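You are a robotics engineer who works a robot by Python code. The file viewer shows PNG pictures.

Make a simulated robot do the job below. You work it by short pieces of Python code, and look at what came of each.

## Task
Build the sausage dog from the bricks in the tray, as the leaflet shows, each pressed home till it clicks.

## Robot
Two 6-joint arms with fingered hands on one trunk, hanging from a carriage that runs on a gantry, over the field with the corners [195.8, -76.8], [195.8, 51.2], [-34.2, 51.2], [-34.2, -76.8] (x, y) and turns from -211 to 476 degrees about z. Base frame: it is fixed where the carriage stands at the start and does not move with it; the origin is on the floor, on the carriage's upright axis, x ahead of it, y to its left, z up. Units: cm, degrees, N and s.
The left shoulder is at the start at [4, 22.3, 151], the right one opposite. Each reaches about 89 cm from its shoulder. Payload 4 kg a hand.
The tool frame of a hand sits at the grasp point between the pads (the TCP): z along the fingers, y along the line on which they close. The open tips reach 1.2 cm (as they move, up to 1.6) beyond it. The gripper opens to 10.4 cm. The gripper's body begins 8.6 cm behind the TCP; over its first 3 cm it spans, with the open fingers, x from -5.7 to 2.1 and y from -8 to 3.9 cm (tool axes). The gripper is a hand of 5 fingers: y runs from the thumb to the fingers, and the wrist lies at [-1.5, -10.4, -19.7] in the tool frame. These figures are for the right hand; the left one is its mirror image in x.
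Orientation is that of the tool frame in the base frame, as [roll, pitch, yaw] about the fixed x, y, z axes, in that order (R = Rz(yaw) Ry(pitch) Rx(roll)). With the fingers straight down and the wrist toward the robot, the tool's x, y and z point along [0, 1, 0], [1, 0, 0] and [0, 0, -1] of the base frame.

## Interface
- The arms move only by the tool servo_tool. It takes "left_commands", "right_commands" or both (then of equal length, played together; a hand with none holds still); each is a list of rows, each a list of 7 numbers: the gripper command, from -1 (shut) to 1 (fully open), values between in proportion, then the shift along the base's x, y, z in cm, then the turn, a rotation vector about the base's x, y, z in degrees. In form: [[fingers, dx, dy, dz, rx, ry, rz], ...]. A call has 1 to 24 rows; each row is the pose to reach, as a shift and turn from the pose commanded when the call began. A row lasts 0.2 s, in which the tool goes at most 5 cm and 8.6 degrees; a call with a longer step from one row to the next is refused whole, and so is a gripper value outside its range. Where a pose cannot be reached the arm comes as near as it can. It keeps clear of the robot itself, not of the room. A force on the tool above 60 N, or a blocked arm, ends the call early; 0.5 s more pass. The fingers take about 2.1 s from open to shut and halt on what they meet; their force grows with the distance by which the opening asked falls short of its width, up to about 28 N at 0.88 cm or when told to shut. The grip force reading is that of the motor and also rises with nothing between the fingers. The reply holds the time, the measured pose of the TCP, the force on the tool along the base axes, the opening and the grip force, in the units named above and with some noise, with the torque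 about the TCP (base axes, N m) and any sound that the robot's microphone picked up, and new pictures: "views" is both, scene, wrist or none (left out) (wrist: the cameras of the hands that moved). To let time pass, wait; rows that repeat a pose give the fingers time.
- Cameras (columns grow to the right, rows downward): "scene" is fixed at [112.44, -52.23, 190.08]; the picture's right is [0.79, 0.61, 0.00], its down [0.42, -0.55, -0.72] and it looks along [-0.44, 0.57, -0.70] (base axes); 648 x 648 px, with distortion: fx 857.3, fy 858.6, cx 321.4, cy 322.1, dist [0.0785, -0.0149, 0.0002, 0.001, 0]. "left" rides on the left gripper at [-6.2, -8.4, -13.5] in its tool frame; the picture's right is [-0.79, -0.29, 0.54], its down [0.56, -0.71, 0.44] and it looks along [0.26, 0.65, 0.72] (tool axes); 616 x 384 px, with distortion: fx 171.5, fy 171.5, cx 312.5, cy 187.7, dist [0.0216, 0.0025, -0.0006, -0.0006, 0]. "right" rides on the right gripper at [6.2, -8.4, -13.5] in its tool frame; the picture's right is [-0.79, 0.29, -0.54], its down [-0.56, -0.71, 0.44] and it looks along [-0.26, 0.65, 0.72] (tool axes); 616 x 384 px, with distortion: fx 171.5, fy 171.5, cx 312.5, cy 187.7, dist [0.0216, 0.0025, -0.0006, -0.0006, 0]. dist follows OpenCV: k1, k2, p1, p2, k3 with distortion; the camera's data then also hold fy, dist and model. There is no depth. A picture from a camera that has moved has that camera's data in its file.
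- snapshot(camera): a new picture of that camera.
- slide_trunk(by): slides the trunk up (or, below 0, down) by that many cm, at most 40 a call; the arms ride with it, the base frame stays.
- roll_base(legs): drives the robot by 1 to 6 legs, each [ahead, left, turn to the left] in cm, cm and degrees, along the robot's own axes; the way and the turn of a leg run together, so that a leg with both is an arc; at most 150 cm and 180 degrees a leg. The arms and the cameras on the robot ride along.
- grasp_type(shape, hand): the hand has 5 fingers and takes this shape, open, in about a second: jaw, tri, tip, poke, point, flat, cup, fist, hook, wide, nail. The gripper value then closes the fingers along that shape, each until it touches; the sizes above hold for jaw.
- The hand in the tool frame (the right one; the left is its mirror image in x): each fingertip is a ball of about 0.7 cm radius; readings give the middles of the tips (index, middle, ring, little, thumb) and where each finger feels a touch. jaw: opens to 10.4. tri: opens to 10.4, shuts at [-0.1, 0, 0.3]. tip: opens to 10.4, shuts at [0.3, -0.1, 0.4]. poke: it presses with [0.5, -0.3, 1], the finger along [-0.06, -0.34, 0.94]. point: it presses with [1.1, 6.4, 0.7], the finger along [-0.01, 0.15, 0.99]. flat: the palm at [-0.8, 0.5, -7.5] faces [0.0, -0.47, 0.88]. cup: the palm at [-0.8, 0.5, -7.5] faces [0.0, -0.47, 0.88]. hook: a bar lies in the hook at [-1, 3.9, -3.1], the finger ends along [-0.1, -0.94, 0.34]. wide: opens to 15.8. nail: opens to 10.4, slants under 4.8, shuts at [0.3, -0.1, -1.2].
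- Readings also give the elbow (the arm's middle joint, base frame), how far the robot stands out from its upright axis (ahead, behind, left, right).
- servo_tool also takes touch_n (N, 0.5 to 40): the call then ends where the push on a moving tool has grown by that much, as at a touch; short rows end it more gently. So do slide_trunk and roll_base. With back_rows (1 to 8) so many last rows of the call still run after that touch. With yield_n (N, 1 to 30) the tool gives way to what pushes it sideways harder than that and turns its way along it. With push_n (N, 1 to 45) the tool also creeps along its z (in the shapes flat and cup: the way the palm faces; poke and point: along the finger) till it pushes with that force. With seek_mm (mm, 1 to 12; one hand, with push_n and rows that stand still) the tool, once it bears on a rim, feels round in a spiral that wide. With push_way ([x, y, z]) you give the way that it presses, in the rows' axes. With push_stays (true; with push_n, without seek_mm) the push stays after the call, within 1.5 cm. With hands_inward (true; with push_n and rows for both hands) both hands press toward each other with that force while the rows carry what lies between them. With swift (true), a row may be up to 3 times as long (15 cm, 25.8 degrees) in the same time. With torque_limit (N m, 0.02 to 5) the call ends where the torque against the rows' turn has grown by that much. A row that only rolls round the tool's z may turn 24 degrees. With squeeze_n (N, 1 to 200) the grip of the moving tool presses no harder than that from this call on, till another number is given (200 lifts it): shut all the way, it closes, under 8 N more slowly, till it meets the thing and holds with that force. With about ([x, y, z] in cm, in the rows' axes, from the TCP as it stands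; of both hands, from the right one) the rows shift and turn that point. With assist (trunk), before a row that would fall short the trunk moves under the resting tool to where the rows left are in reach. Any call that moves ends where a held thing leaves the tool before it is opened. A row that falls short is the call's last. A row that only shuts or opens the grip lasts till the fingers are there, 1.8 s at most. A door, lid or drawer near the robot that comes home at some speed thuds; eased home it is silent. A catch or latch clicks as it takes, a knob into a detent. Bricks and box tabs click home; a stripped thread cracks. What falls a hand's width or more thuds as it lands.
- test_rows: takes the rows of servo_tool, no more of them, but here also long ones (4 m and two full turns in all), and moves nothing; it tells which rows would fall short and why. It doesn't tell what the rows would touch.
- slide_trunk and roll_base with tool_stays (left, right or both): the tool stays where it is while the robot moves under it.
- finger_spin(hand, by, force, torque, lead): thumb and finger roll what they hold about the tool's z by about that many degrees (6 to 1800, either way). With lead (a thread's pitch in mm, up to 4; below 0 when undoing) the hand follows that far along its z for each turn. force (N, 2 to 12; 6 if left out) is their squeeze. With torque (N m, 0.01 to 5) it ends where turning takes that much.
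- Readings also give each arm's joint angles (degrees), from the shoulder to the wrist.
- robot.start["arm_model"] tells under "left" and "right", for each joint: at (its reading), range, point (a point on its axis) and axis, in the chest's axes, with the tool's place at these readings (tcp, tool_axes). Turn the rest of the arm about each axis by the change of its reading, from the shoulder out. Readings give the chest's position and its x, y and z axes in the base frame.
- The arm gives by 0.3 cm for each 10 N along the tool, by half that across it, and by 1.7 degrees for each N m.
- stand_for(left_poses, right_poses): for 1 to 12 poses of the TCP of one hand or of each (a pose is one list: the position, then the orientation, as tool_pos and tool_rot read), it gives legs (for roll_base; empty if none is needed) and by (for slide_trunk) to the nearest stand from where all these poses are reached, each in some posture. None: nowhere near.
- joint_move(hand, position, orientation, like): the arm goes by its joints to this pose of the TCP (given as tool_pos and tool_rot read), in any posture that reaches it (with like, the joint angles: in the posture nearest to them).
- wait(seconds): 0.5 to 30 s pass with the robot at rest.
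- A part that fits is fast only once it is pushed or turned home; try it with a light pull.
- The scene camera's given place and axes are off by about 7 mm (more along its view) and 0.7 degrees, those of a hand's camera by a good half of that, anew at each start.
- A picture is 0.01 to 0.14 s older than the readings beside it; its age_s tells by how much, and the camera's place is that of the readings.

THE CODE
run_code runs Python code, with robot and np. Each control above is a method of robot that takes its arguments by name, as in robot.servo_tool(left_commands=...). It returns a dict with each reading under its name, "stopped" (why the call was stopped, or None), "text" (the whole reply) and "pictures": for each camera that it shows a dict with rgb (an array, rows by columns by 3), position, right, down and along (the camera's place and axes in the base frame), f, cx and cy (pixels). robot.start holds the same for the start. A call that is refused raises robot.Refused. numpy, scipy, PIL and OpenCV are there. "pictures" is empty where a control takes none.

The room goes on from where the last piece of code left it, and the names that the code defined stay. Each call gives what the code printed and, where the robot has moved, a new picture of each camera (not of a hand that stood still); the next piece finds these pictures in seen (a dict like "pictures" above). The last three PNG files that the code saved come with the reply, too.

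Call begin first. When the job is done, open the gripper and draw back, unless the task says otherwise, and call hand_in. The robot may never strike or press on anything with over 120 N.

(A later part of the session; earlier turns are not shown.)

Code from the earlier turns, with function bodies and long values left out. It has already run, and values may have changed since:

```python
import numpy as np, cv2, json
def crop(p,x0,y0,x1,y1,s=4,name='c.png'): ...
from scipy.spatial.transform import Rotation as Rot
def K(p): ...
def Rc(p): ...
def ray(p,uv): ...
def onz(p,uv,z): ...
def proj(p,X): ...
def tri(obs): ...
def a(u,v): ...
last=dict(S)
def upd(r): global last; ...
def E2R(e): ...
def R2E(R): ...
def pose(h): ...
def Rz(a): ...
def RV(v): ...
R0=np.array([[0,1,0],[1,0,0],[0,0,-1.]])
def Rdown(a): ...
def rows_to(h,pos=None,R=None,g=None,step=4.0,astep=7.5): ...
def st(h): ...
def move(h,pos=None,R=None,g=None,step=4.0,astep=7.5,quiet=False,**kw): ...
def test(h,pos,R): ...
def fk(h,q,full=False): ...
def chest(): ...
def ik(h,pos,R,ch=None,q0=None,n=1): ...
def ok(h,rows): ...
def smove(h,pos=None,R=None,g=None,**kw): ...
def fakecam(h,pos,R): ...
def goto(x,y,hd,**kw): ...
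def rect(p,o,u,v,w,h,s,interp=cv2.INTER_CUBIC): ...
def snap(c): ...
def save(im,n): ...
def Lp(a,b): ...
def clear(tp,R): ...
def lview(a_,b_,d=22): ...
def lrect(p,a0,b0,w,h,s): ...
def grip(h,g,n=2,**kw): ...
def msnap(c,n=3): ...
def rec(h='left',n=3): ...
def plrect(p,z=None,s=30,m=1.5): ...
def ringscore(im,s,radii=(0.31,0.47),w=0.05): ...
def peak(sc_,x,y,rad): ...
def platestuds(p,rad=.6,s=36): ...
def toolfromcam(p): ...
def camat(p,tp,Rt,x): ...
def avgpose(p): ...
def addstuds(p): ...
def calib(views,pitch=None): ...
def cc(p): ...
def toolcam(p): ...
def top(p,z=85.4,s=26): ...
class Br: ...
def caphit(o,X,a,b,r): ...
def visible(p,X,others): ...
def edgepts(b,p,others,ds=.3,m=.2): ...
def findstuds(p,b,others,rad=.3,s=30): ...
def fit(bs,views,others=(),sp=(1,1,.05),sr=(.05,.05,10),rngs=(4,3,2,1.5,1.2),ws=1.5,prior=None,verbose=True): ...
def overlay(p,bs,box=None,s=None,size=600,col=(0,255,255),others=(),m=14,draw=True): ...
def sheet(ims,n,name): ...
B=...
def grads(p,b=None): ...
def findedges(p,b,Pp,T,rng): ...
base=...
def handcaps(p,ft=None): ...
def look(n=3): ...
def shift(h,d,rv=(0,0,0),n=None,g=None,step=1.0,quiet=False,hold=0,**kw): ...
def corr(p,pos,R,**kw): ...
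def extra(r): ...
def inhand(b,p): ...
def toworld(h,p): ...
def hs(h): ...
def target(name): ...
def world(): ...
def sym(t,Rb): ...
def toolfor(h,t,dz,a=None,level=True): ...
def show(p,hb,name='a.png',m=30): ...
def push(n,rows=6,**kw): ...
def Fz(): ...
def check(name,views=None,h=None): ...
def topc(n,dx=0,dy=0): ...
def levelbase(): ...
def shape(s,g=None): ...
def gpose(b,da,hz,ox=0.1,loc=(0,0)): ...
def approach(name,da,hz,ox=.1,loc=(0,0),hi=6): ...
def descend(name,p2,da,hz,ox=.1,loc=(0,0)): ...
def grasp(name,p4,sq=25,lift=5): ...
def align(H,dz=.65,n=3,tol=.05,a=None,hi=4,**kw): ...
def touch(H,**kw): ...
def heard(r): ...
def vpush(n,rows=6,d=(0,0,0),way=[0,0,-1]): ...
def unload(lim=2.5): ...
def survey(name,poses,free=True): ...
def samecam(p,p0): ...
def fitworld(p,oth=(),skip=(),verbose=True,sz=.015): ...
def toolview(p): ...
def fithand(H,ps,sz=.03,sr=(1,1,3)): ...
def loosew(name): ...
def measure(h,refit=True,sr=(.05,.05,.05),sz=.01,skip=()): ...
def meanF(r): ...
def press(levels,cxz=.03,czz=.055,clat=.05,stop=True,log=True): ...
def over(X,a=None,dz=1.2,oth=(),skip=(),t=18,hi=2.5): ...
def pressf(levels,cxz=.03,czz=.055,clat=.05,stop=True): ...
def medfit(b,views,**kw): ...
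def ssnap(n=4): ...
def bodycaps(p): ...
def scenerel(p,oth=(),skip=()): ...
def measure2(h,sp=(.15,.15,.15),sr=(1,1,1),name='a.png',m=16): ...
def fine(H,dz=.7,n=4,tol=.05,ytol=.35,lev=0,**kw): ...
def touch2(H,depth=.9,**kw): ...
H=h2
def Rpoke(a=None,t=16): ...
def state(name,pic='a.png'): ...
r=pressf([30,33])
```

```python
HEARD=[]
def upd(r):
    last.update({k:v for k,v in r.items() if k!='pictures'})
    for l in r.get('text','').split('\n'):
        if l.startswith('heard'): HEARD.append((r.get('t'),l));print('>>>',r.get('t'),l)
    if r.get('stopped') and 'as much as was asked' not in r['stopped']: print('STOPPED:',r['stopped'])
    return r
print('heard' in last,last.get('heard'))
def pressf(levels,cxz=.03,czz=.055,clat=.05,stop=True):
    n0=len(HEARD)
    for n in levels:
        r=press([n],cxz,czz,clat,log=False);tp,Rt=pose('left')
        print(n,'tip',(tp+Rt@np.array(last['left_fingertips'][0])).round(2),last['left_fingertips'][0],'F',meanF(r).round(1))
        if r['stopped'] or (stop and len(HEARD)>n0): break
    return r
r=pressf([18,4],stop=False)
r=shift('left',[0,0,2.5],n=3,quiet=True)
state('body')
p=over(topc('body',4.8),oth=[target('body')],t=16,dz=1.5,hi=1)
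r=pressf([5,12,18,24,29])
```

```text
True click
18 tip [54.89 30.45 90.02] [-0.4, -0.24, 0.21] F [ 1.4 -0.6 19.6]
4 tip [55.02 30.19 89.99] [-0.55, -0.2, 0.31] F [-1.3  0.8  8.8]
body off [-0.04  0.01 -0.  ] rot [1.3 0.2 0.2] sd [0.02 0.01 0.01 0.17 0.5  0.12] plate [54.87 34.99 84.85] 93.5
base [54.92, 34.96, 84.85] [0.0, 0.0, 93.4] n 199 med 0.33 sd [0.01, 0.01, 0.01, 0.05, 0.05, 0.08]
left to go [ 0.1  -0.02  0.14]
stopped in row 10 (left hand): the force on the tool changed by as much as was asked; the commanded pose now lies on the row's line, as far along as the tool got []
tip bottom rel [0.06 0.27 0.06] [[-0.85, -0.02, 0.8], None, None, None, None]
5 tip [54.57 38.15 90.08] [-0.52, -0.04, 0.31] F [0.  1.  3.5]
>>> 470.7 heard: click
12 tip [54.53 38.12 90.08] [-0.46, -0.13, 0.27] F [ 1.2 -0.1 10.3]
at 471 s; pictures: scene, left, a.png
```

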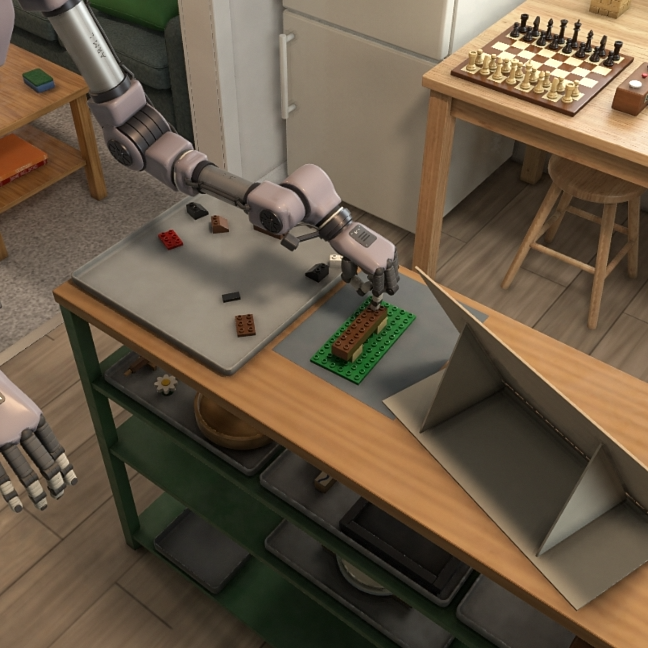

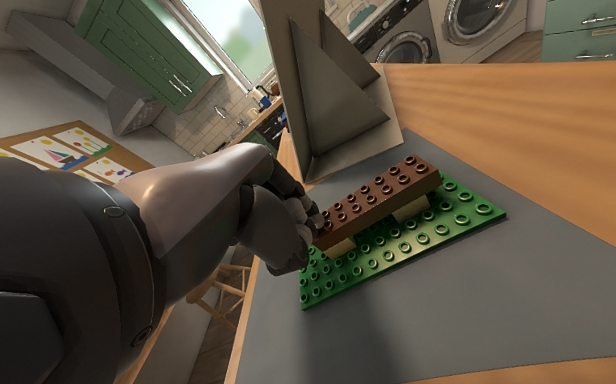

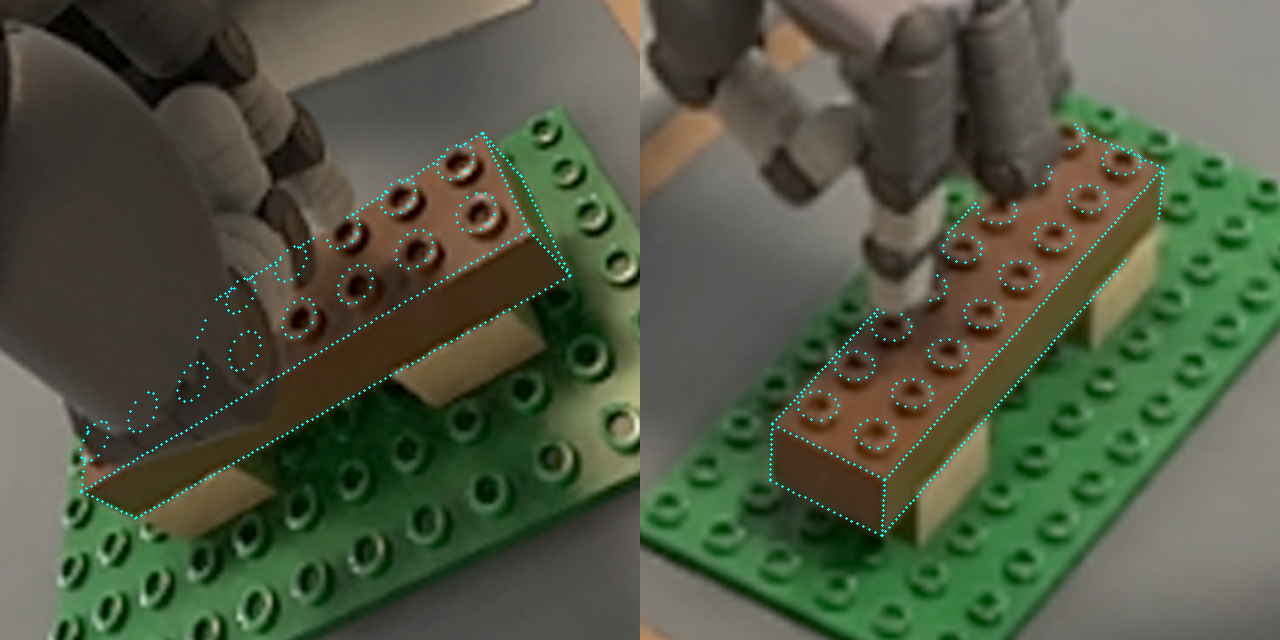

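```python
r=pressf([20],stop=False);r=pressf([8,1],stop=False)
r=shift('left',[0,0,2.5],n=3,quiet=True)
placed=['tanA','tanB','body']
p=over(topc('body',-3.2),t=16,dz=1.5,hi=1)
r=pressf([6,13,20,24],cxz=.022);r=pressf([12,2],cxz=.022,stop=False)
r=shift('left',[0,0,3.5],n=3,quiet=True)
r=smove('left',target('body').pos+[0,0,7],Rdown(base.yaw()-90),quiet=True);shape('tri',-0.1)
p=look();fitworld(p)
r=corr(p,target('body').pos+[0,0,3.8],Rdown(base.yaw()-90),quiet=True)
p=look();fitworld(p)
r=corr(p,target('body').pos+[0,0,1.4],Rdown(base.yaw()-90),quiet=True,touch_n=3)
r=grip('left',-1,2,squeeze_n=15);extra(r)
p=look();fitworld(p);print(p['tp'])
rel=(p['Rt'].T@(base.pos-p['tp']),p['Rt'].T@base.R)
r=shift('left',[0,0,.8],n=4,hold=3);extra(r)
p=look();base.pos=p['tp']+p['Rt']@rel[0];base.R=p['Rt']@rel[1];fit(world(),[p],sp=(.3,.3,.3),sr=(2,2,2),rngs=(4,3,2,1.2))
s=ssnap();sheet([overlay(p,world(),size=640),overlay(s,world(),size=640)],2,'a.png')
```

```text
20 tip [53.92 38.08 90.17] [-0.49, -0.77, 0.01] F [ 3.2  2.5 18.4]
8 tip [54.08 38.19 90.32] [-0.47, -0.8, -0.12] F [ 1.8 -0.   8.9]
1 tip [54.08 38.1  90.24] [-0.52, -0.85, -0.11] F [-0.2 -0.4  3.8]
base [54.41, 34.98, 84.87] [0.0, -0.0, 94.1] n 349 med 0.37 sd [0.01, 0.01, 0.01, 0.05, 0.05, 0.08]
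left to go [0.09 0.01 0.08]
stopped in row 10 (left hand): the force on the tool changed by as much as was asked; the commanded pose now lies on the row's line, as far along as the tool got []
tip bottom rel [-0.06  0.16  0.21] [[-0.83, -0.09, 0.68], None, None, None, None]
6 tip [54.83 30.02 90.16] [-0.59, 0.05, 0.34] F [-0.1 -0.3  4.8]
13 tip [54.85 30.14 90.06] [-0.5, -0.12, 0.24] F [ 2.6 -0.4  9.3]
20 tip [54.83 30.14 90.08] [-0.47, -0.21, 0.16] F [ 1.4 -0.2 18.8]
24 tip [54.94 30.02 90.06] [-0.61, -0.07, 0.32] F [-1.4 -0.6 24.8]
12 tip [55.16 30.12 89.9 ] [-0.63, 0.37, 0.48] F [-4.4 -0.3 14.8]
2 tip [55.05 30.09 90.16] [-0.57, 0.29, 0.38] F [0.8 0.6 3.2]
base [54.66, 34.81, 84.85] [0.0, -0.0, 94.3] n 346 med 0.31 sd [0.01, 0.01, 0.01, 0.05, 0.05, 0.09]
base [54.71, 34.8, 84.86] [0.0, -0.0, 94.3] n 346 med 0.44 sd [0.01, 0.01, 0.01, 0.05, 0.05, 0.08]
left_ft_force: [-0.4, -0.4, 0.1] | left_mean force: [-0.1, -0.21, -0.04] | left_ft_torque: [-0.01, -0.07, 0.06] | left_gripper_width: 2.34 | left_grip_force: 15.3 | left_touch: [[-0.7, 1.32, 0.48], [1.03, 1.37, 0.47], -, -, [0.06, -1.87, 0.32]] | left joints allow a turn about the tool's z of: [80.0, -100.0] | stops so far: 2
base [54.66, 34.75, 84.86] [0.0, -0.0, 93.7] n 316 med 0.38 sd [0.01, 0.01, 0.01, 0.05, 0.05, 0.07]
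[54.95065043 33.1654552  88.75534879]
left pos [54.89, 33.23, 89.61] rot [-180.0, -0.2, 94.5] F [0.7, -0.1, -0.6] w 2.39 gf 15.1 q [18.9, 3.0, 0.0, 74.9, 0.2, -56.9, 3.9]
left_ft_force: [0.7, -0.1, -0.6] | left_mean force: [0.05, 0.53, -1.0] | left_ft_torque: [0.04, 0.03, 0.0] | left_gripper_width: 2.39 | left_grip_force: 15.1 | left_touch: [[-0.65, 1.37, 0.41], [0.99, 1.39, 0.33], -, -, [-0.03, -1.86, 0.22]] | left joints allow a turn about the tool's z of: [80.0, -100.0] | stops so far: 2
base [54.52, 34.83, 85.84] [0.3, -0.4, 93.4] n 303 med 0.21 sd [0.01, 0.01, 0.02, 0.14, 0.19, 0.07]
at 506 s; pictures: scene, left, a.png
```

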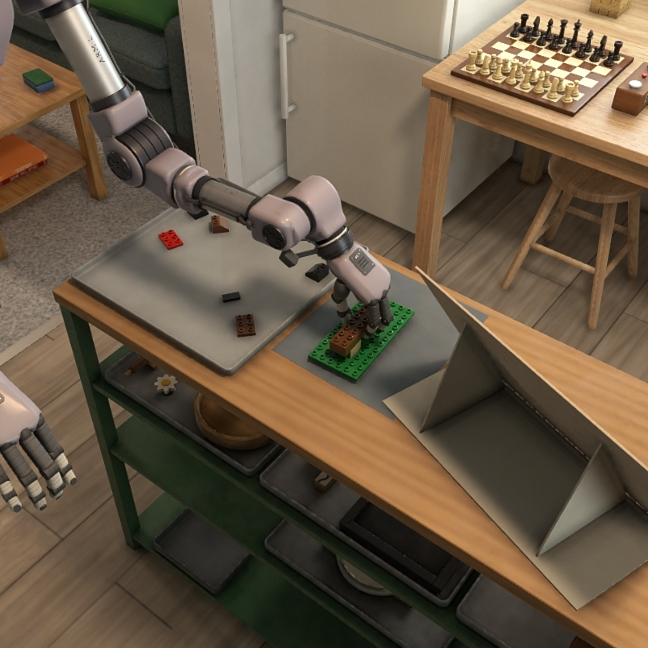

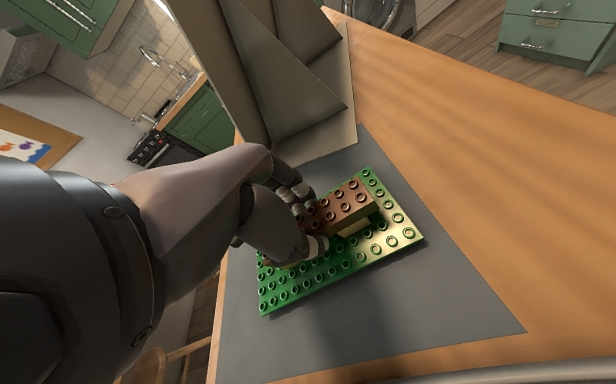

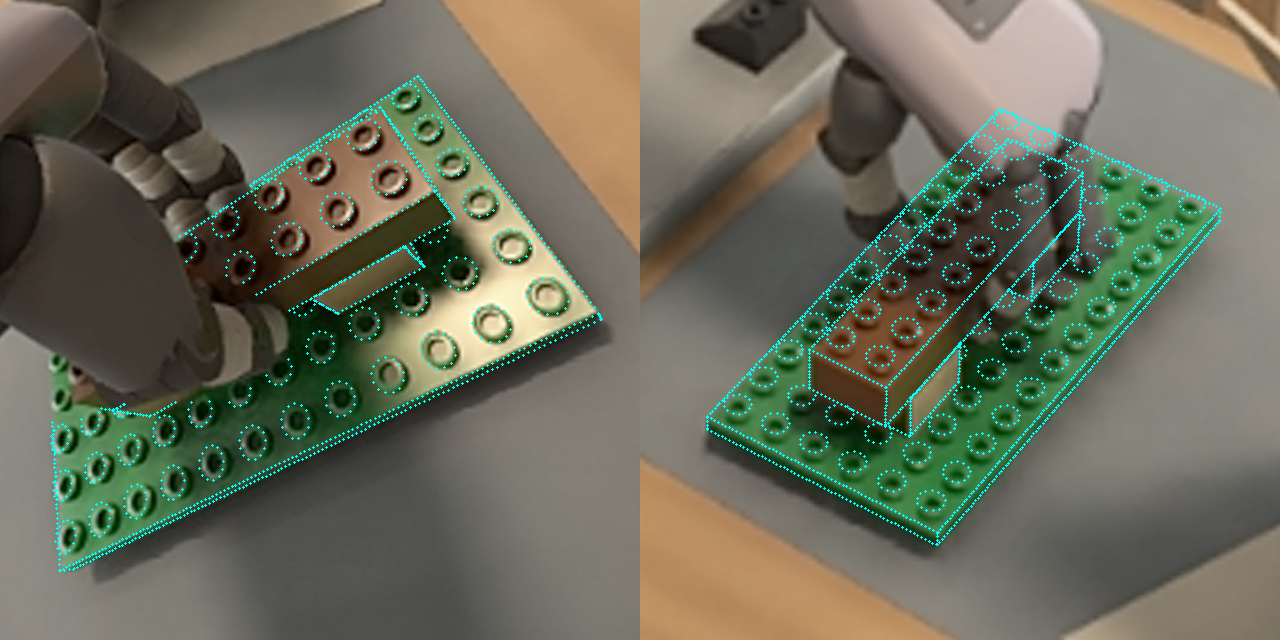

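```python
d=np.array([57.0,35.7,0])-base.pos*[1,1,0]
r=shift('left',d,(0,0,.6),quiet=True)
r=shift('left',[0,0,-1.3],n=12,touch_n=2.5,quiet=True);st('left')
r=grip('left',-0.1,1)
r=shift('left',[0,0,5],quiet=True)
base.pos=base.pos+d;p=look();fitworld(p)
print(B['tail'],B['blue'],B['red'],B['ear2'],B['head'])
for da in(-90,90):
    pos,R=gpose(B['tail'],da,1.5)
    for rx,ry,hd in[(-30,15,0),(-34,20,0),(-25,15,0)]: print(da,rx,ry,ik('left',pos,R,(np.array([rx,ry,141.5]),Rz(hd))),ik('left',pos+[0,0,7],R,(np.array([rx,ry,141.5]),Rz(hd))))
```

```text
left pos [57.37, 34.09, 88.86] rot [-180.0, -0.2, 95.1] F [0.5, -0.2, 1.2] w 2.28 gf 15.5 q [24.0, 3.7, 0.0, 65.8, 0.8, -52.9, 3.8]
base [56.96, 35.73, 84.86] [0.0, -0.0, 95.6] n 371 med 0.37 sd [0.01, 0.01, 0.01, 0.05, 0.05, 0.08]
tail [14.78, 42.06, 85.4] [0.0, -0.0, 48.0] blue [10.85, 50.94, 85.4] [-0.0, 0.0, 11.3] red [10.04, 33.14, 85.4] [0.0, 0.0, -21.0] ear2 [8.04, 42.74, 85.4] [-0.0, -0.0, 74.7] head [23.19, 47.65, 85.41] [-0.0, 0.0, 7.1]
-90 -30 15 (array([ -1.1,  12.6,   0. ,  99.1,  37.1, -69.6, -42.8]), 0.0) (array([ -0.8,  15.6,   0. , 110.8,  37.7, -78.7, -34.7]), 0.0)
-90 -34 20 (array([  5.9,   3.4,   0. ,  92.6,  28.5, -71. , -44.2]), 0.0) (array([  6.7,   4. ,   0. , 104.1,  27.7, -81.9, -38.2]), 0.0)
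-90 -25 15 (array([ -9.9,  14.6,   0. , 107.5,  37.8, -67.9, -40.8]), 0.0) (array([-10. ,  18.8,   0. , 119.3,  38.9, -76.1, -31.8]), 0.0)
90 -30 15 (array([  24.5,   -9.6,    0. ,   56.3,  -31.4, -110.8,  140.9]), 0.0) (array([  22.6,  -11.3,    0. ,   67.3,  -37.6, -115. ,  134.8]), 3.09)
90 -34 20 (array([  34.9,  -13.4,    0. ,   38.5,  -30.3, -106.4,  148.7]), 0.0) (array([  33. ,  -14.8,    0. ,   51.6,  -34.9, -115. ,  142.4]), 1.71)
90 -25 15 (array([  14.9,  -10.8,    0. ,   69.9,  -34.5, -113.8,  137.6]), 0.0) (array([  11.6,  -14.1,    0. ,   81.8,  -43.6, -115. ,  130.6]), 3.81)
at 513 s; pictures: scene, left
```

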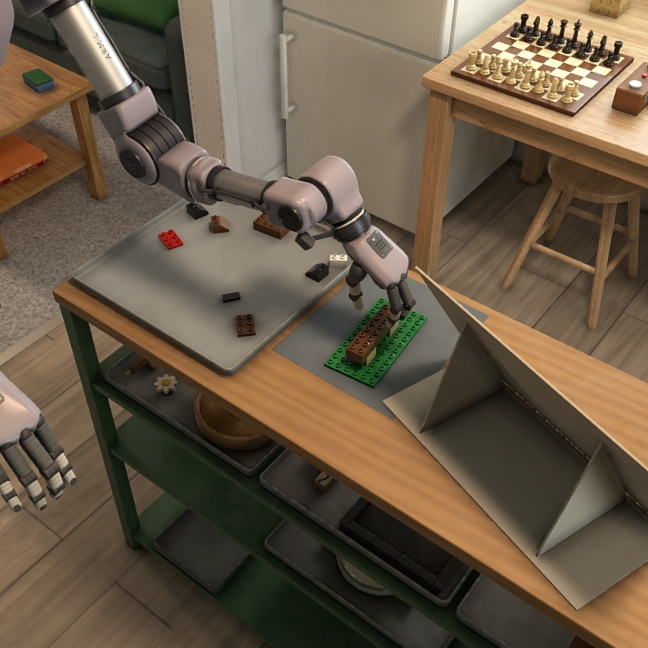

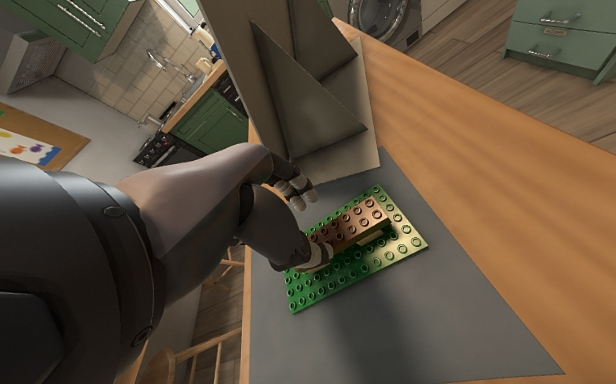

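```python
TZ=85.38
r=smove('left',[42,36,98],Rdown(-20),quiet=True)
r=goto(-30,12,0)
grip('left',-0.14,1)
p2=approach('tail',-90,1.45,ox=0,loc=(-.45,0))
p4=descend('tail',p2,-90,1.45,ox=0,loc=(-.45,0))
H=grasp('tail',p4)
ps=[look()]
r=shift('left',[0,0,4],quiet=True);ps.append(look())
H=fithand(H,ps)
```

```text
[-30.12, 12.26, 0.1] [59.7, 9.4, 42.8, 33.3]
tail [14.74, 41.98, 85.38] [-0.0, -0.0, 48.0] n 81 med 0.25 sd [0.03, 0.02, 0.05, 0.05, 0.05, 0.67]
tail [14.8, 42.05, 85.38] [0.0, -0.0, 47.8] n 65 med 0.18 sd [0.04, 0.02, 0.05, 0.05, 0.05, 0.8]
tail [14.79, 42.09, 85.37] [0.0, -0.0, 47.6] n 62 med 0.18 sd [0.04, 0.02, 0.05, 0.05, 0.05, 0.76]
tail [14.89, 42.02, 85.39] [0.0, -0.0, 48.0] n 56 med 0.25 sd [0.04, 0.02, 0.05, 0.05, 0.05, 1.15]
in hand [0.53, 0.14, 1.61] yaw 90.4 tilt about tool x 0.0 about tool y 0.1 
left_ft_force: [0.6, 0.1, -0.2] | left_mean force: [0.07, -0.11, -0.07] | left_ft_torque: [0.01, 0.01, 0.01] | left_gripper_width: 2.24 | left_grip_force: 25.3 | left_touch: [[-0.67, 1.45, 0.39], [1.01, 1.48, 0.41], -, -, [0.14, -1.7, 0.31]] | left joints allow a turn about the tool's z of: [90.0, -200.0] | stops so far: 2
[[-0.71, 1.86, 0.43], [1.03, 2.05, 0.38], [2.6, -0.68, -6.17], [4.17, -0.86, -6.74], [0.1, -2.13, 0.3]]
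tail [14.95, 42.14, 85.39] [-0.1, -0.3, 45.8] n 32 med 0.11 sd [0.05, 0.04, 0.04, 1.1, 1.14, 0.89]
in hand [0.65, 0.09, 1.61] yaw 88.3 tilt about tool x -0.1 about tool y 0.4
left_ft_force: [-0.8, -0.2, -0.5] | left_ft_torque: [0.0, 0.03, -0.01] | left_gripper_width: 2.23 | left_grip_force: 24.9 | left_touch: [[-0.74, 1.54, 0.4], [1.01, 1.49, 0.34], -, -, [0.09, -1.7, 0.31]] | left joints allow a turn about the tool's z of: [70.0, -100.0] | stops so far: 2
tail [14.89, 42.15, 90.24] [-0.2, -1.1, 47.0] n 33 med 0.09 sd [0.06, 0.04, 0.04, 1.0, 1.11, 0.83]
in hand [0.59, 0.04, 1.61] yaw 89.5 tilt about tool x -0.2 about tool y 1.2
in hand [0.6, 0.05, 1.61] yaw 89.6 tilt about tool x -0.3 about tool y 1.4 [0.02 0.04 0.03 0.88 0.53 0.58]
at 532 s; pictures: scene, right, left, a.png, b.png
```

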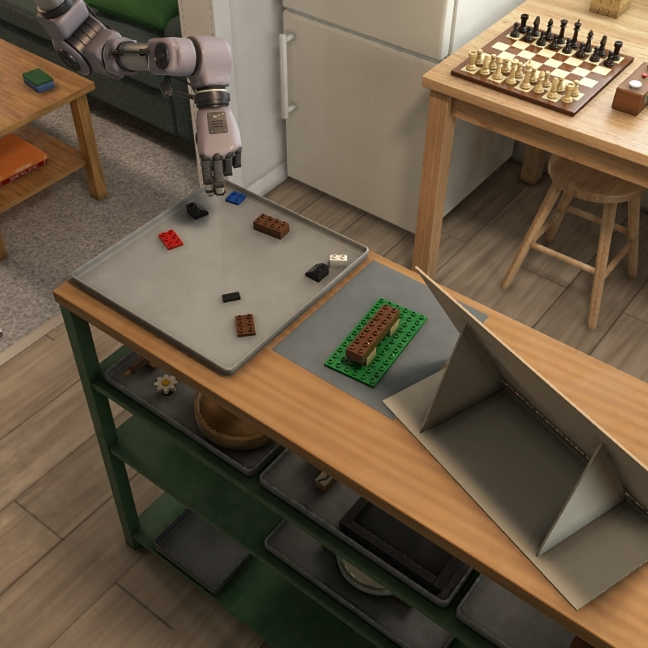

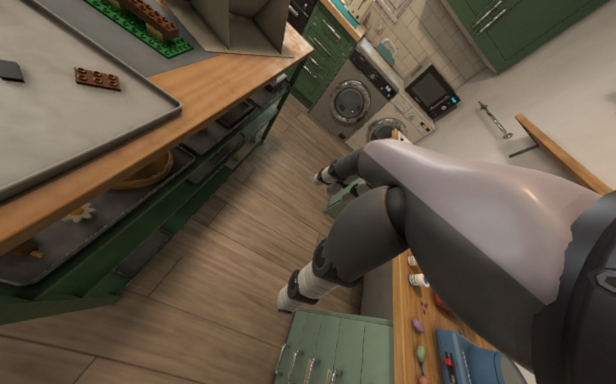

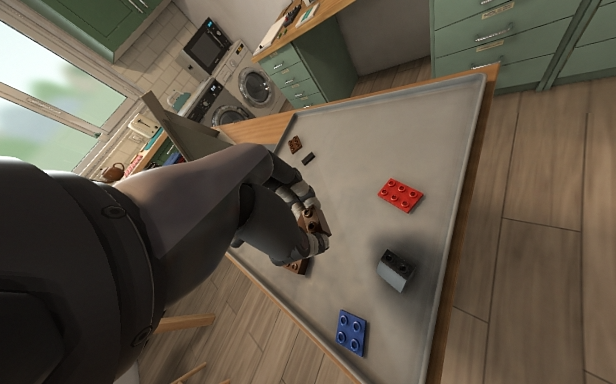

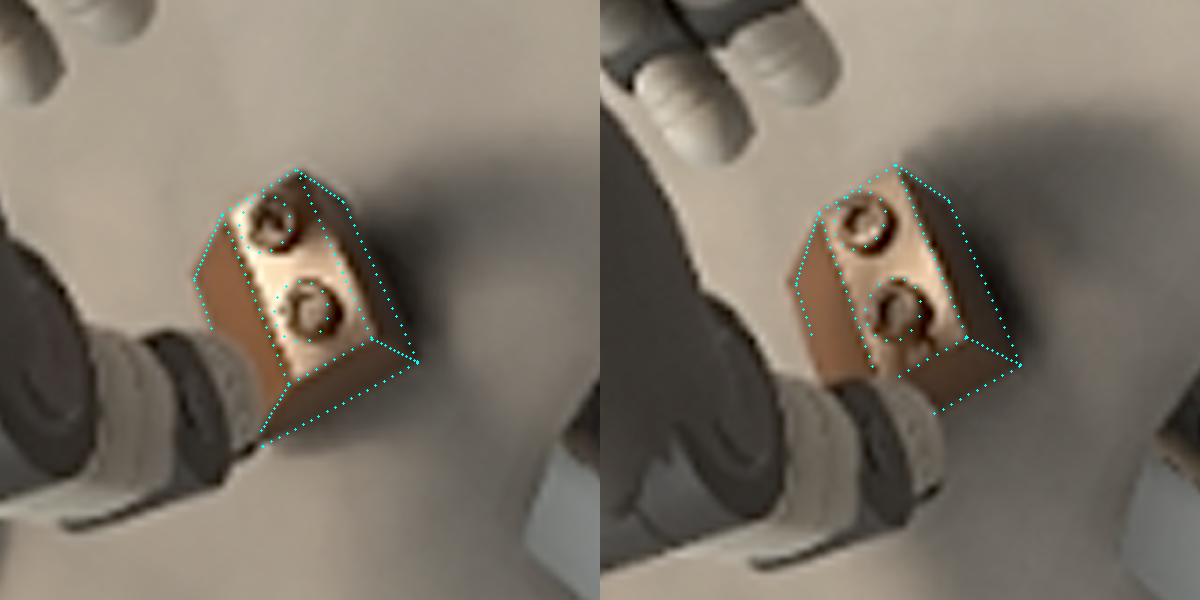

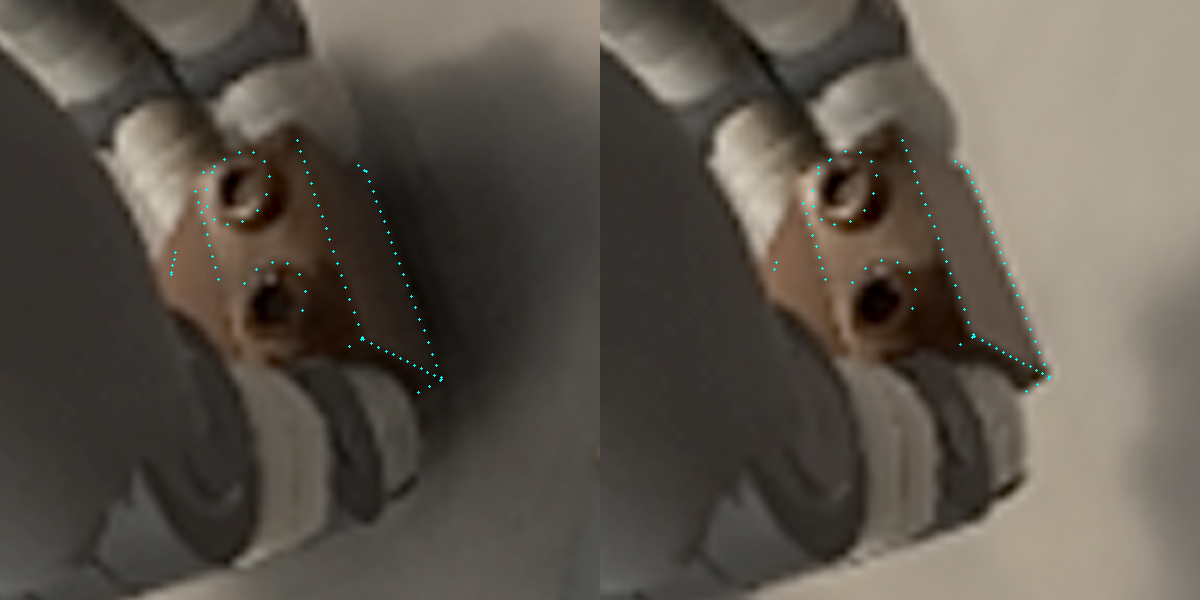

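```python
r=smove('left',[24,42,99],Rdown(5),quiet=True)
r=goto(-3,2,0)
def hover(H,a=None,hi=4,lo=1.3):
    a=base.yaw()-90 if a is None else a
    pos,R=toolfor(H,target(H.name),hi,a=a);r=smove('left',pos,R,quiet=True);assert not r['stopped']
    p=look();fitworld(p,[toworld(H,p)])
    pos,R=toolfor(H,target(H.name),lo);r=corr(p,pos,R,touch_n=3,quiet=True)
    return measure2(H)
p,hb,h2=hover(H)
p,hb,h2=fine(H,ytol=.8,sr=(.7,.7,.5))
```

```text
[-3.57, 1.57, -0.1] [60.1, 9.4, 35.7, 33.3]
base [56.94, 35.68, 84.85] [0.0, -0.0, 95.7] n 398 med 0.29 sd [0.01, 0.01, 0.01, 0.05, 0.05, 0.08]
in hand [0.59, 0.06, 1.56] yaw 89.3 tilt about tool x -0.6 about tool y 0.2 | off [-0.08 -0.03  1.47] rot [-0.5 -0.5 -0.2] sd [0.04 0.03 0.05 0.66 0.87 0.64] F [0.0, -0.3, -0.3] plate [56.99 35.76 84.86] 95.8
in hand [0.61, 0.05, 1.57] yaw 89.4 tilt about tool x -0.5 about tool y 0.6 | off [-0.07 -0.03  1.46] rot [-0.4 -0.9 -0.1] sd [0.03 0.03 0.05 0.56 0.64 0.42] F [0.2, 0.4, 0.2] plate [56.99 35.75 84.85] 95.8
in hand [0.6, -0.0, 1.54] yaw 89.4 tilt about tool x -0.5 about tool y 0.5 | off [0.01 0.15 0.69] rot [-0.4 -0.7 -0. ] sd [0.03 0.03 0.04 0.55 0.63 0.42] F [0.1, 0.3, 0.2] plate [57.   35.67 84.85] 95.7
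in hand [0.65, -0.01, 1.54] yaw 89.2 tilt about tool x -0.3 about tool y 0.5 | off [ 0.02 -0.03  0.64] rot [-0.2 -0.8 -0.3] sd [0.03 0.03 0.05 0.55 0.63 0.43] F [0.6, -0.9, 0.5] plate [56.97 35.76 84.85] 95.8
at 544 s; pictures: scene, right, left, a.png
```

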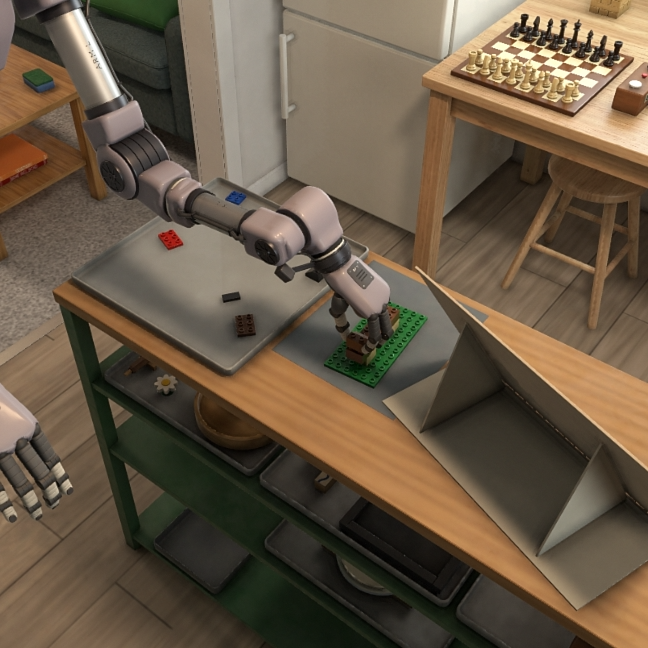

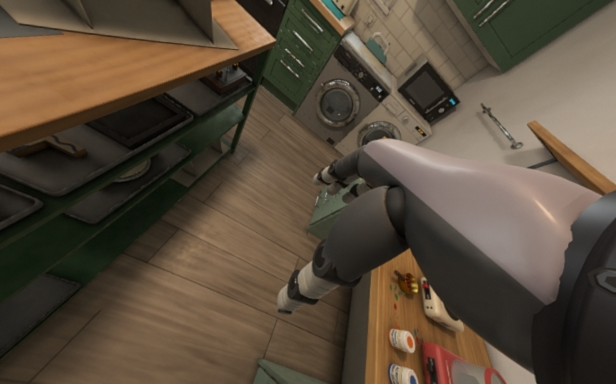

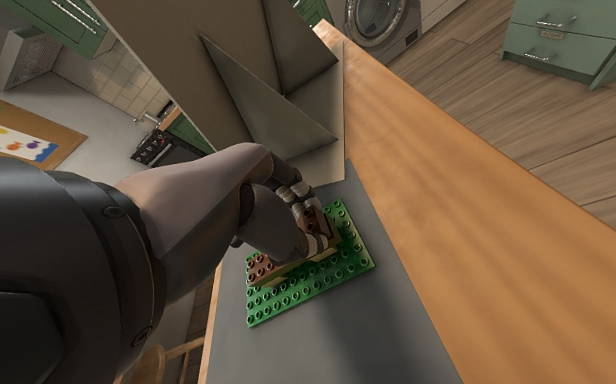

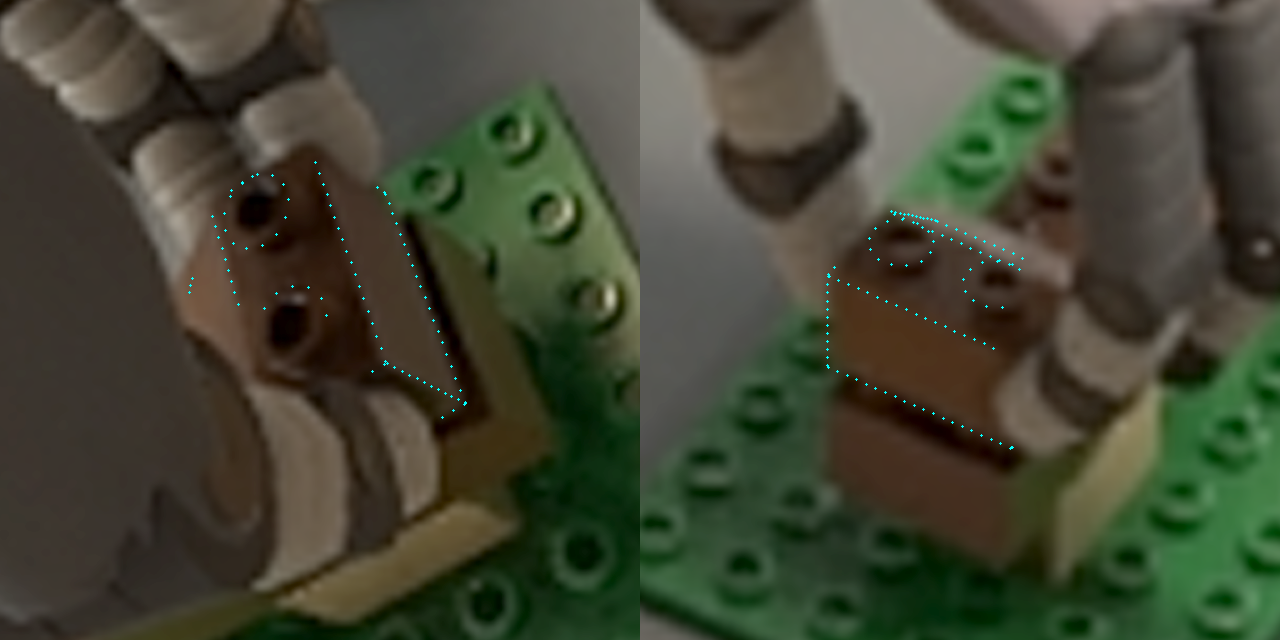

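```python
p,hb,h2=touch2(H,sr=(.7,.7,.5))
def pressg(levels,**kw):
    n0=len(HEARD)
    for n in levels:
        r=press([n],**kw)
        if r['stopped'] or len(HEARD)>n0: return True
    return False
if p['e'][2]<.37 and np.hypot(*p['e'][:2])<.1:
    c=pressg([5,10,15,19,22]);print(c)
    p,hb,h2=measure2(H,sr=(2,2,.5))
```

```text
[] [[-0.65, 1.47, 0.37], [0.95, 1.47, 0.38], None, None, [-0.04, -1.74, 0.29]]
in hand [0.63, 0.05, 1.63] yaw 89.5 tilt about tool x -0.3 about tool y 0.9 | off [-0.01 -0.1   0.21] rot [-0.2 -1.2 -0. ] sd [0.03 0.03 0.05 0.52 0.63 0.42] F [0.3, -1.0, 0.0] plate [56.88 35.67 84.85] 95.8
5 pos [57.69, 28.75, 91.12] F [-0.3  0.2  3.2] T [0.04, -0.02, 0.06] w 2.26 []
10 pos [57.72, 28.52, 90.91] F [ 0.3 -0.7  7.8] T [0.01, 0.0, 0.0] w 2.24 []
15 pos [57.69, 28.58, 90.73] F [ 2.6 -1.6  9.9] T [0.02, 0.0, 0.0] w 2.25 []
>>> 553.1 heard: click
19 pos [57.52, 28.67, 90.64] F [ 3.5  0.4 16.1] T [-0.02, -0.03, -0.02] w 2.3 ['heard: click']
True
in hand [0.56, -0.02, 1.43] yaw 89.7 tilt about tool x -0.1 about tool y -0.5 | off [ 0.02 -0.03 -0.16] rot [-1.   0.3  0.2] sd [0.05 0.05 0.05 0.91 1.24 0.44] F [2.8, 0.5, 16.0] plate [56.81 35.58 84.84] 95.8
at 554 s; pictures: scene, left, a.png
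```

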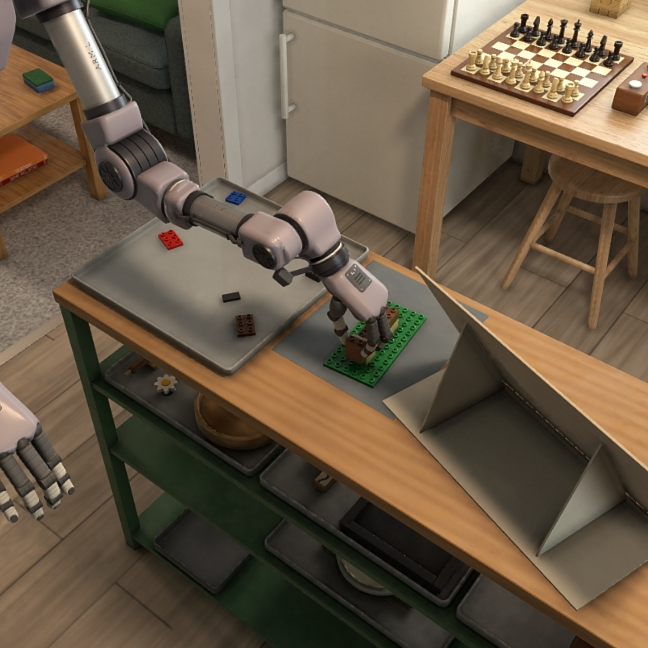

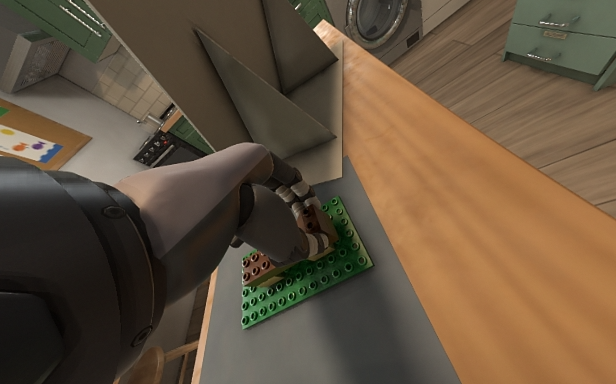

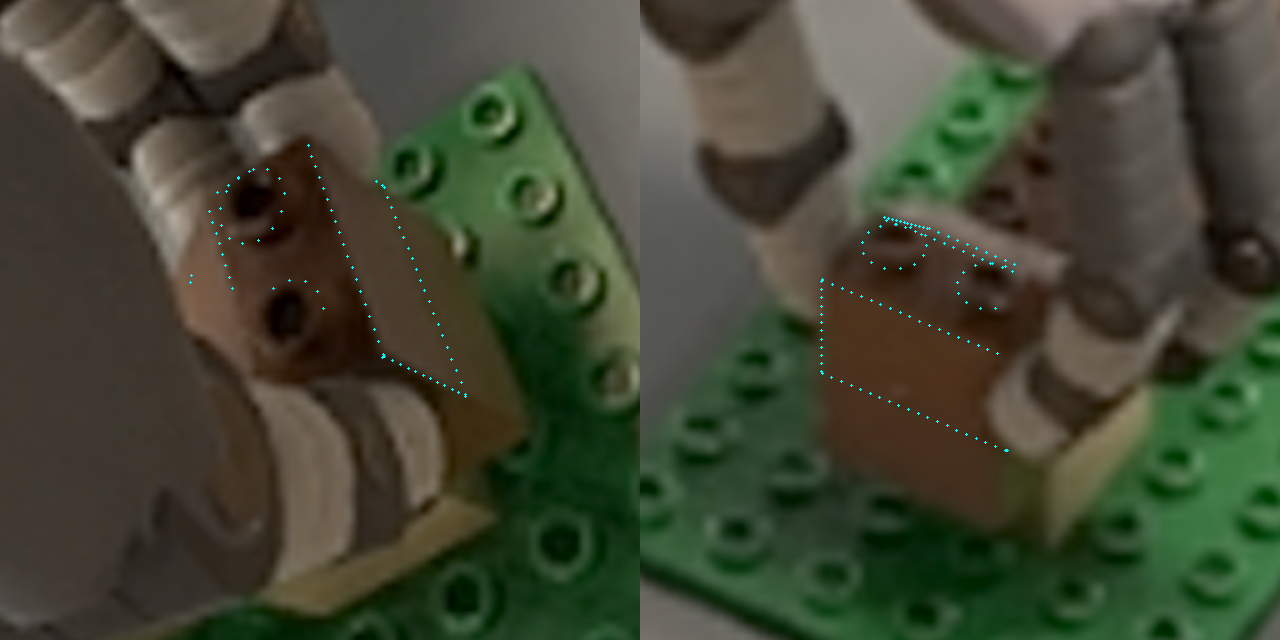

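```python
def release(g=-0.15,up=4):
    F=meanF(upd(robot.wait(seconds=.5)))
    if F[2]>10: press([F[2]/2],stop=False,log=False)
    press([1.5],stop=False,log=False);press([1],stop=False,log=False)
    r=grip('left',g,1);r=shift('left',[0,0,up],quiet=True)
release(up=5);placed.append('tail')
state('tail')
r=smove('left',[42,34,98],Rdown(30),quiet=True)
r=goto(-32,8,0)
shape('nail',-0.17);print(last['left_fingertips'],last['left_gripper_width'])
b=B['red'];pos,R=gpose(b,90,5,ox=-.4)
print(ik('left',pos,R,q0=last['left_joint angles']))
r=smove('left',pos,R)
p=look();fit(b,[p],sp=(1,1,.05))
s=ssnap();sheet([overlay(p,b,m=40),overlay(s,b,box=(115,150,120))],2,'b.png')
```

```text
tail off [-0.1  -0.03 -0.02] rot [-0.6  1.9  1.7] sd [0.04 0.04 0.04 0.85 1.13 0.88] plate [56.92 35.64 84.85] 95.7
[-31.73, 8.23, -0.4] [59.7, 9.4, 38.7, 33.3]
[[-0.81, 2.81, -1.17], [1.03, -0.41, -4.72], [2.67, -0.65, -5.57], [4.09, -1.04, -6.19], [0.0, -2.94, -1.34]] 4.26
(array([ -2.8, -19.1,   0. ,  93.8, -53.9, -77.7,  71.6]), 0.0)
left hand would fall short: row 2, 3, 4 (row 2: the arm would meet the robot's body; short by 0.4 cm and 2.0 degrees; another posture of the arm reaches the last pose; with assist the robot looks for a place from which the rows are in reach)
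left fingertips at the last pose, as now bent (base frame): [[11.4, 35.6, 91.7], [8.6, 33.2, 95.2], [7.0, 33.5, 96.0], [5.4, 33.8, 96.6], [8.6, 30.5, 91.8]]
Traceback (most recent call last):
  File "code63", line 14, in <module>
    r=smove('left',pos,R)
  File "code7", line 9, in smove
    if not good: print(t); raise RuntimeError('test failed')
                           ^^^^^^^^^^^^^^^^^^^^^^^^^^^^^^^^^
RuntimeError: test failed
at 569 s; pictures: scene, right, left, a.png
```

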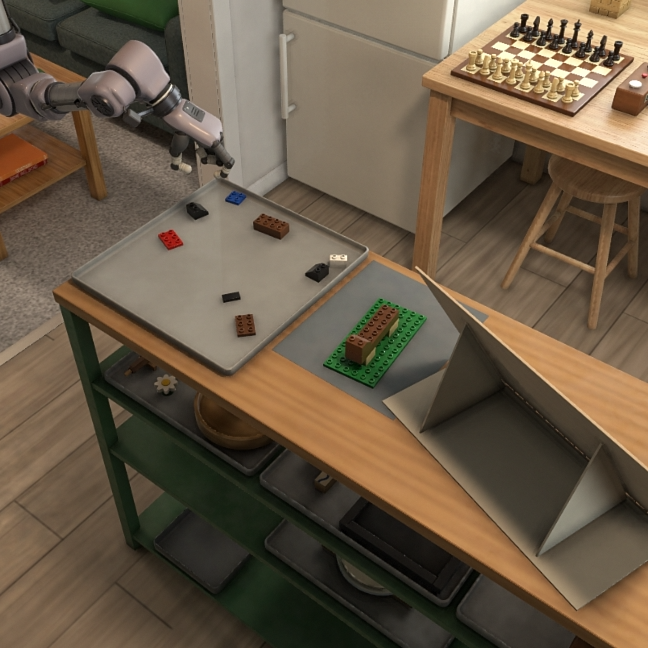

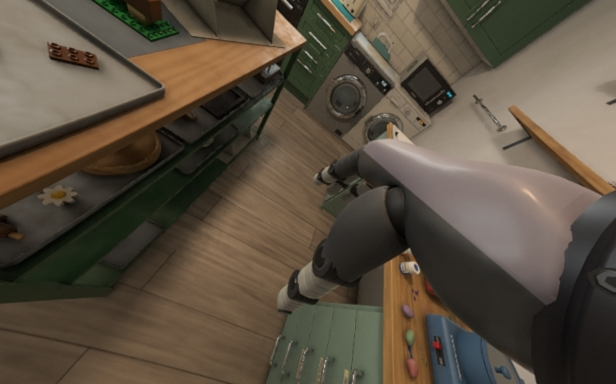

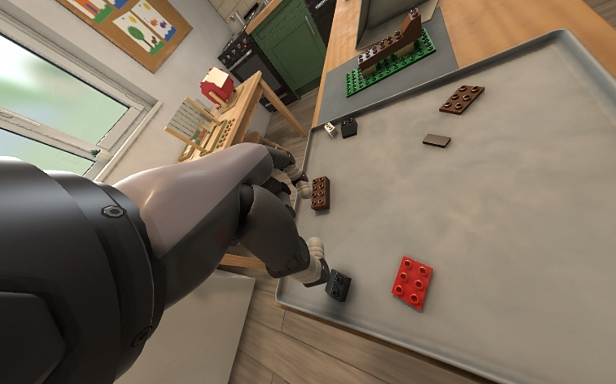

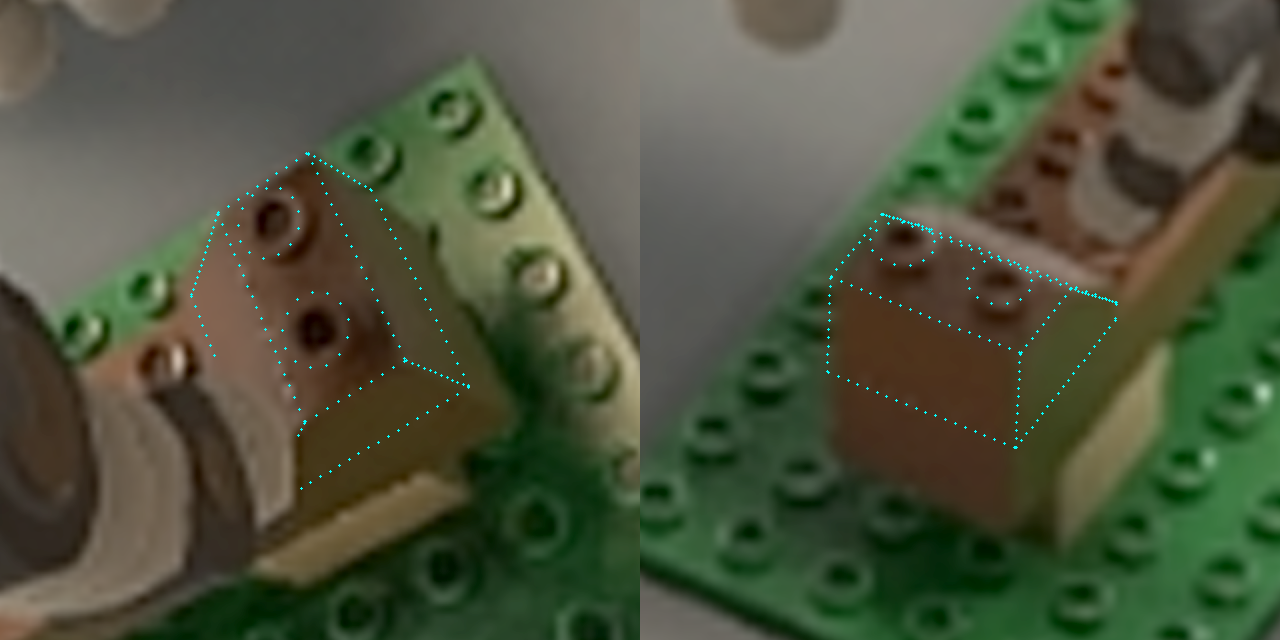

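```python
r=goto(-32,-8,0)
print(ik('left',pos,R,q0=last['left_joint angles']))
r=smove('left',pos,R)
p=look();fit(b,[p],sp=(1,1,.05))
s=ssnap();sheet([overlay(p,b,m=40),overlay(s,b,box=(115,150,120))],2,'b.png')
```

```text
[-31.71, -7.99, -0.3] [59.7, 9.4, 38.7, 33.4]
(array([ -2.3,   7.9,   0. ,  96.6, -27.1, -81.6,  71.5]), 0.0)
left pos [9.63, 33.24, 90.36] rot [179.9, 0.3, 159.3] F [0.3, 0.6, 0.7] w 4.26 gf 0.0 q [-2.7, 7.8, 0.0, 96.9, -27.2, -81.5, 72.0]
red [10.2, 33.24, 85.41] [0.0, 0.0, -21.1] n 76 med 0.16 sd [0.02, 0.03, 0.05, 0.05, 0.05, 0.45]
at 573 s; pictures: scene, right, left, b.png
```

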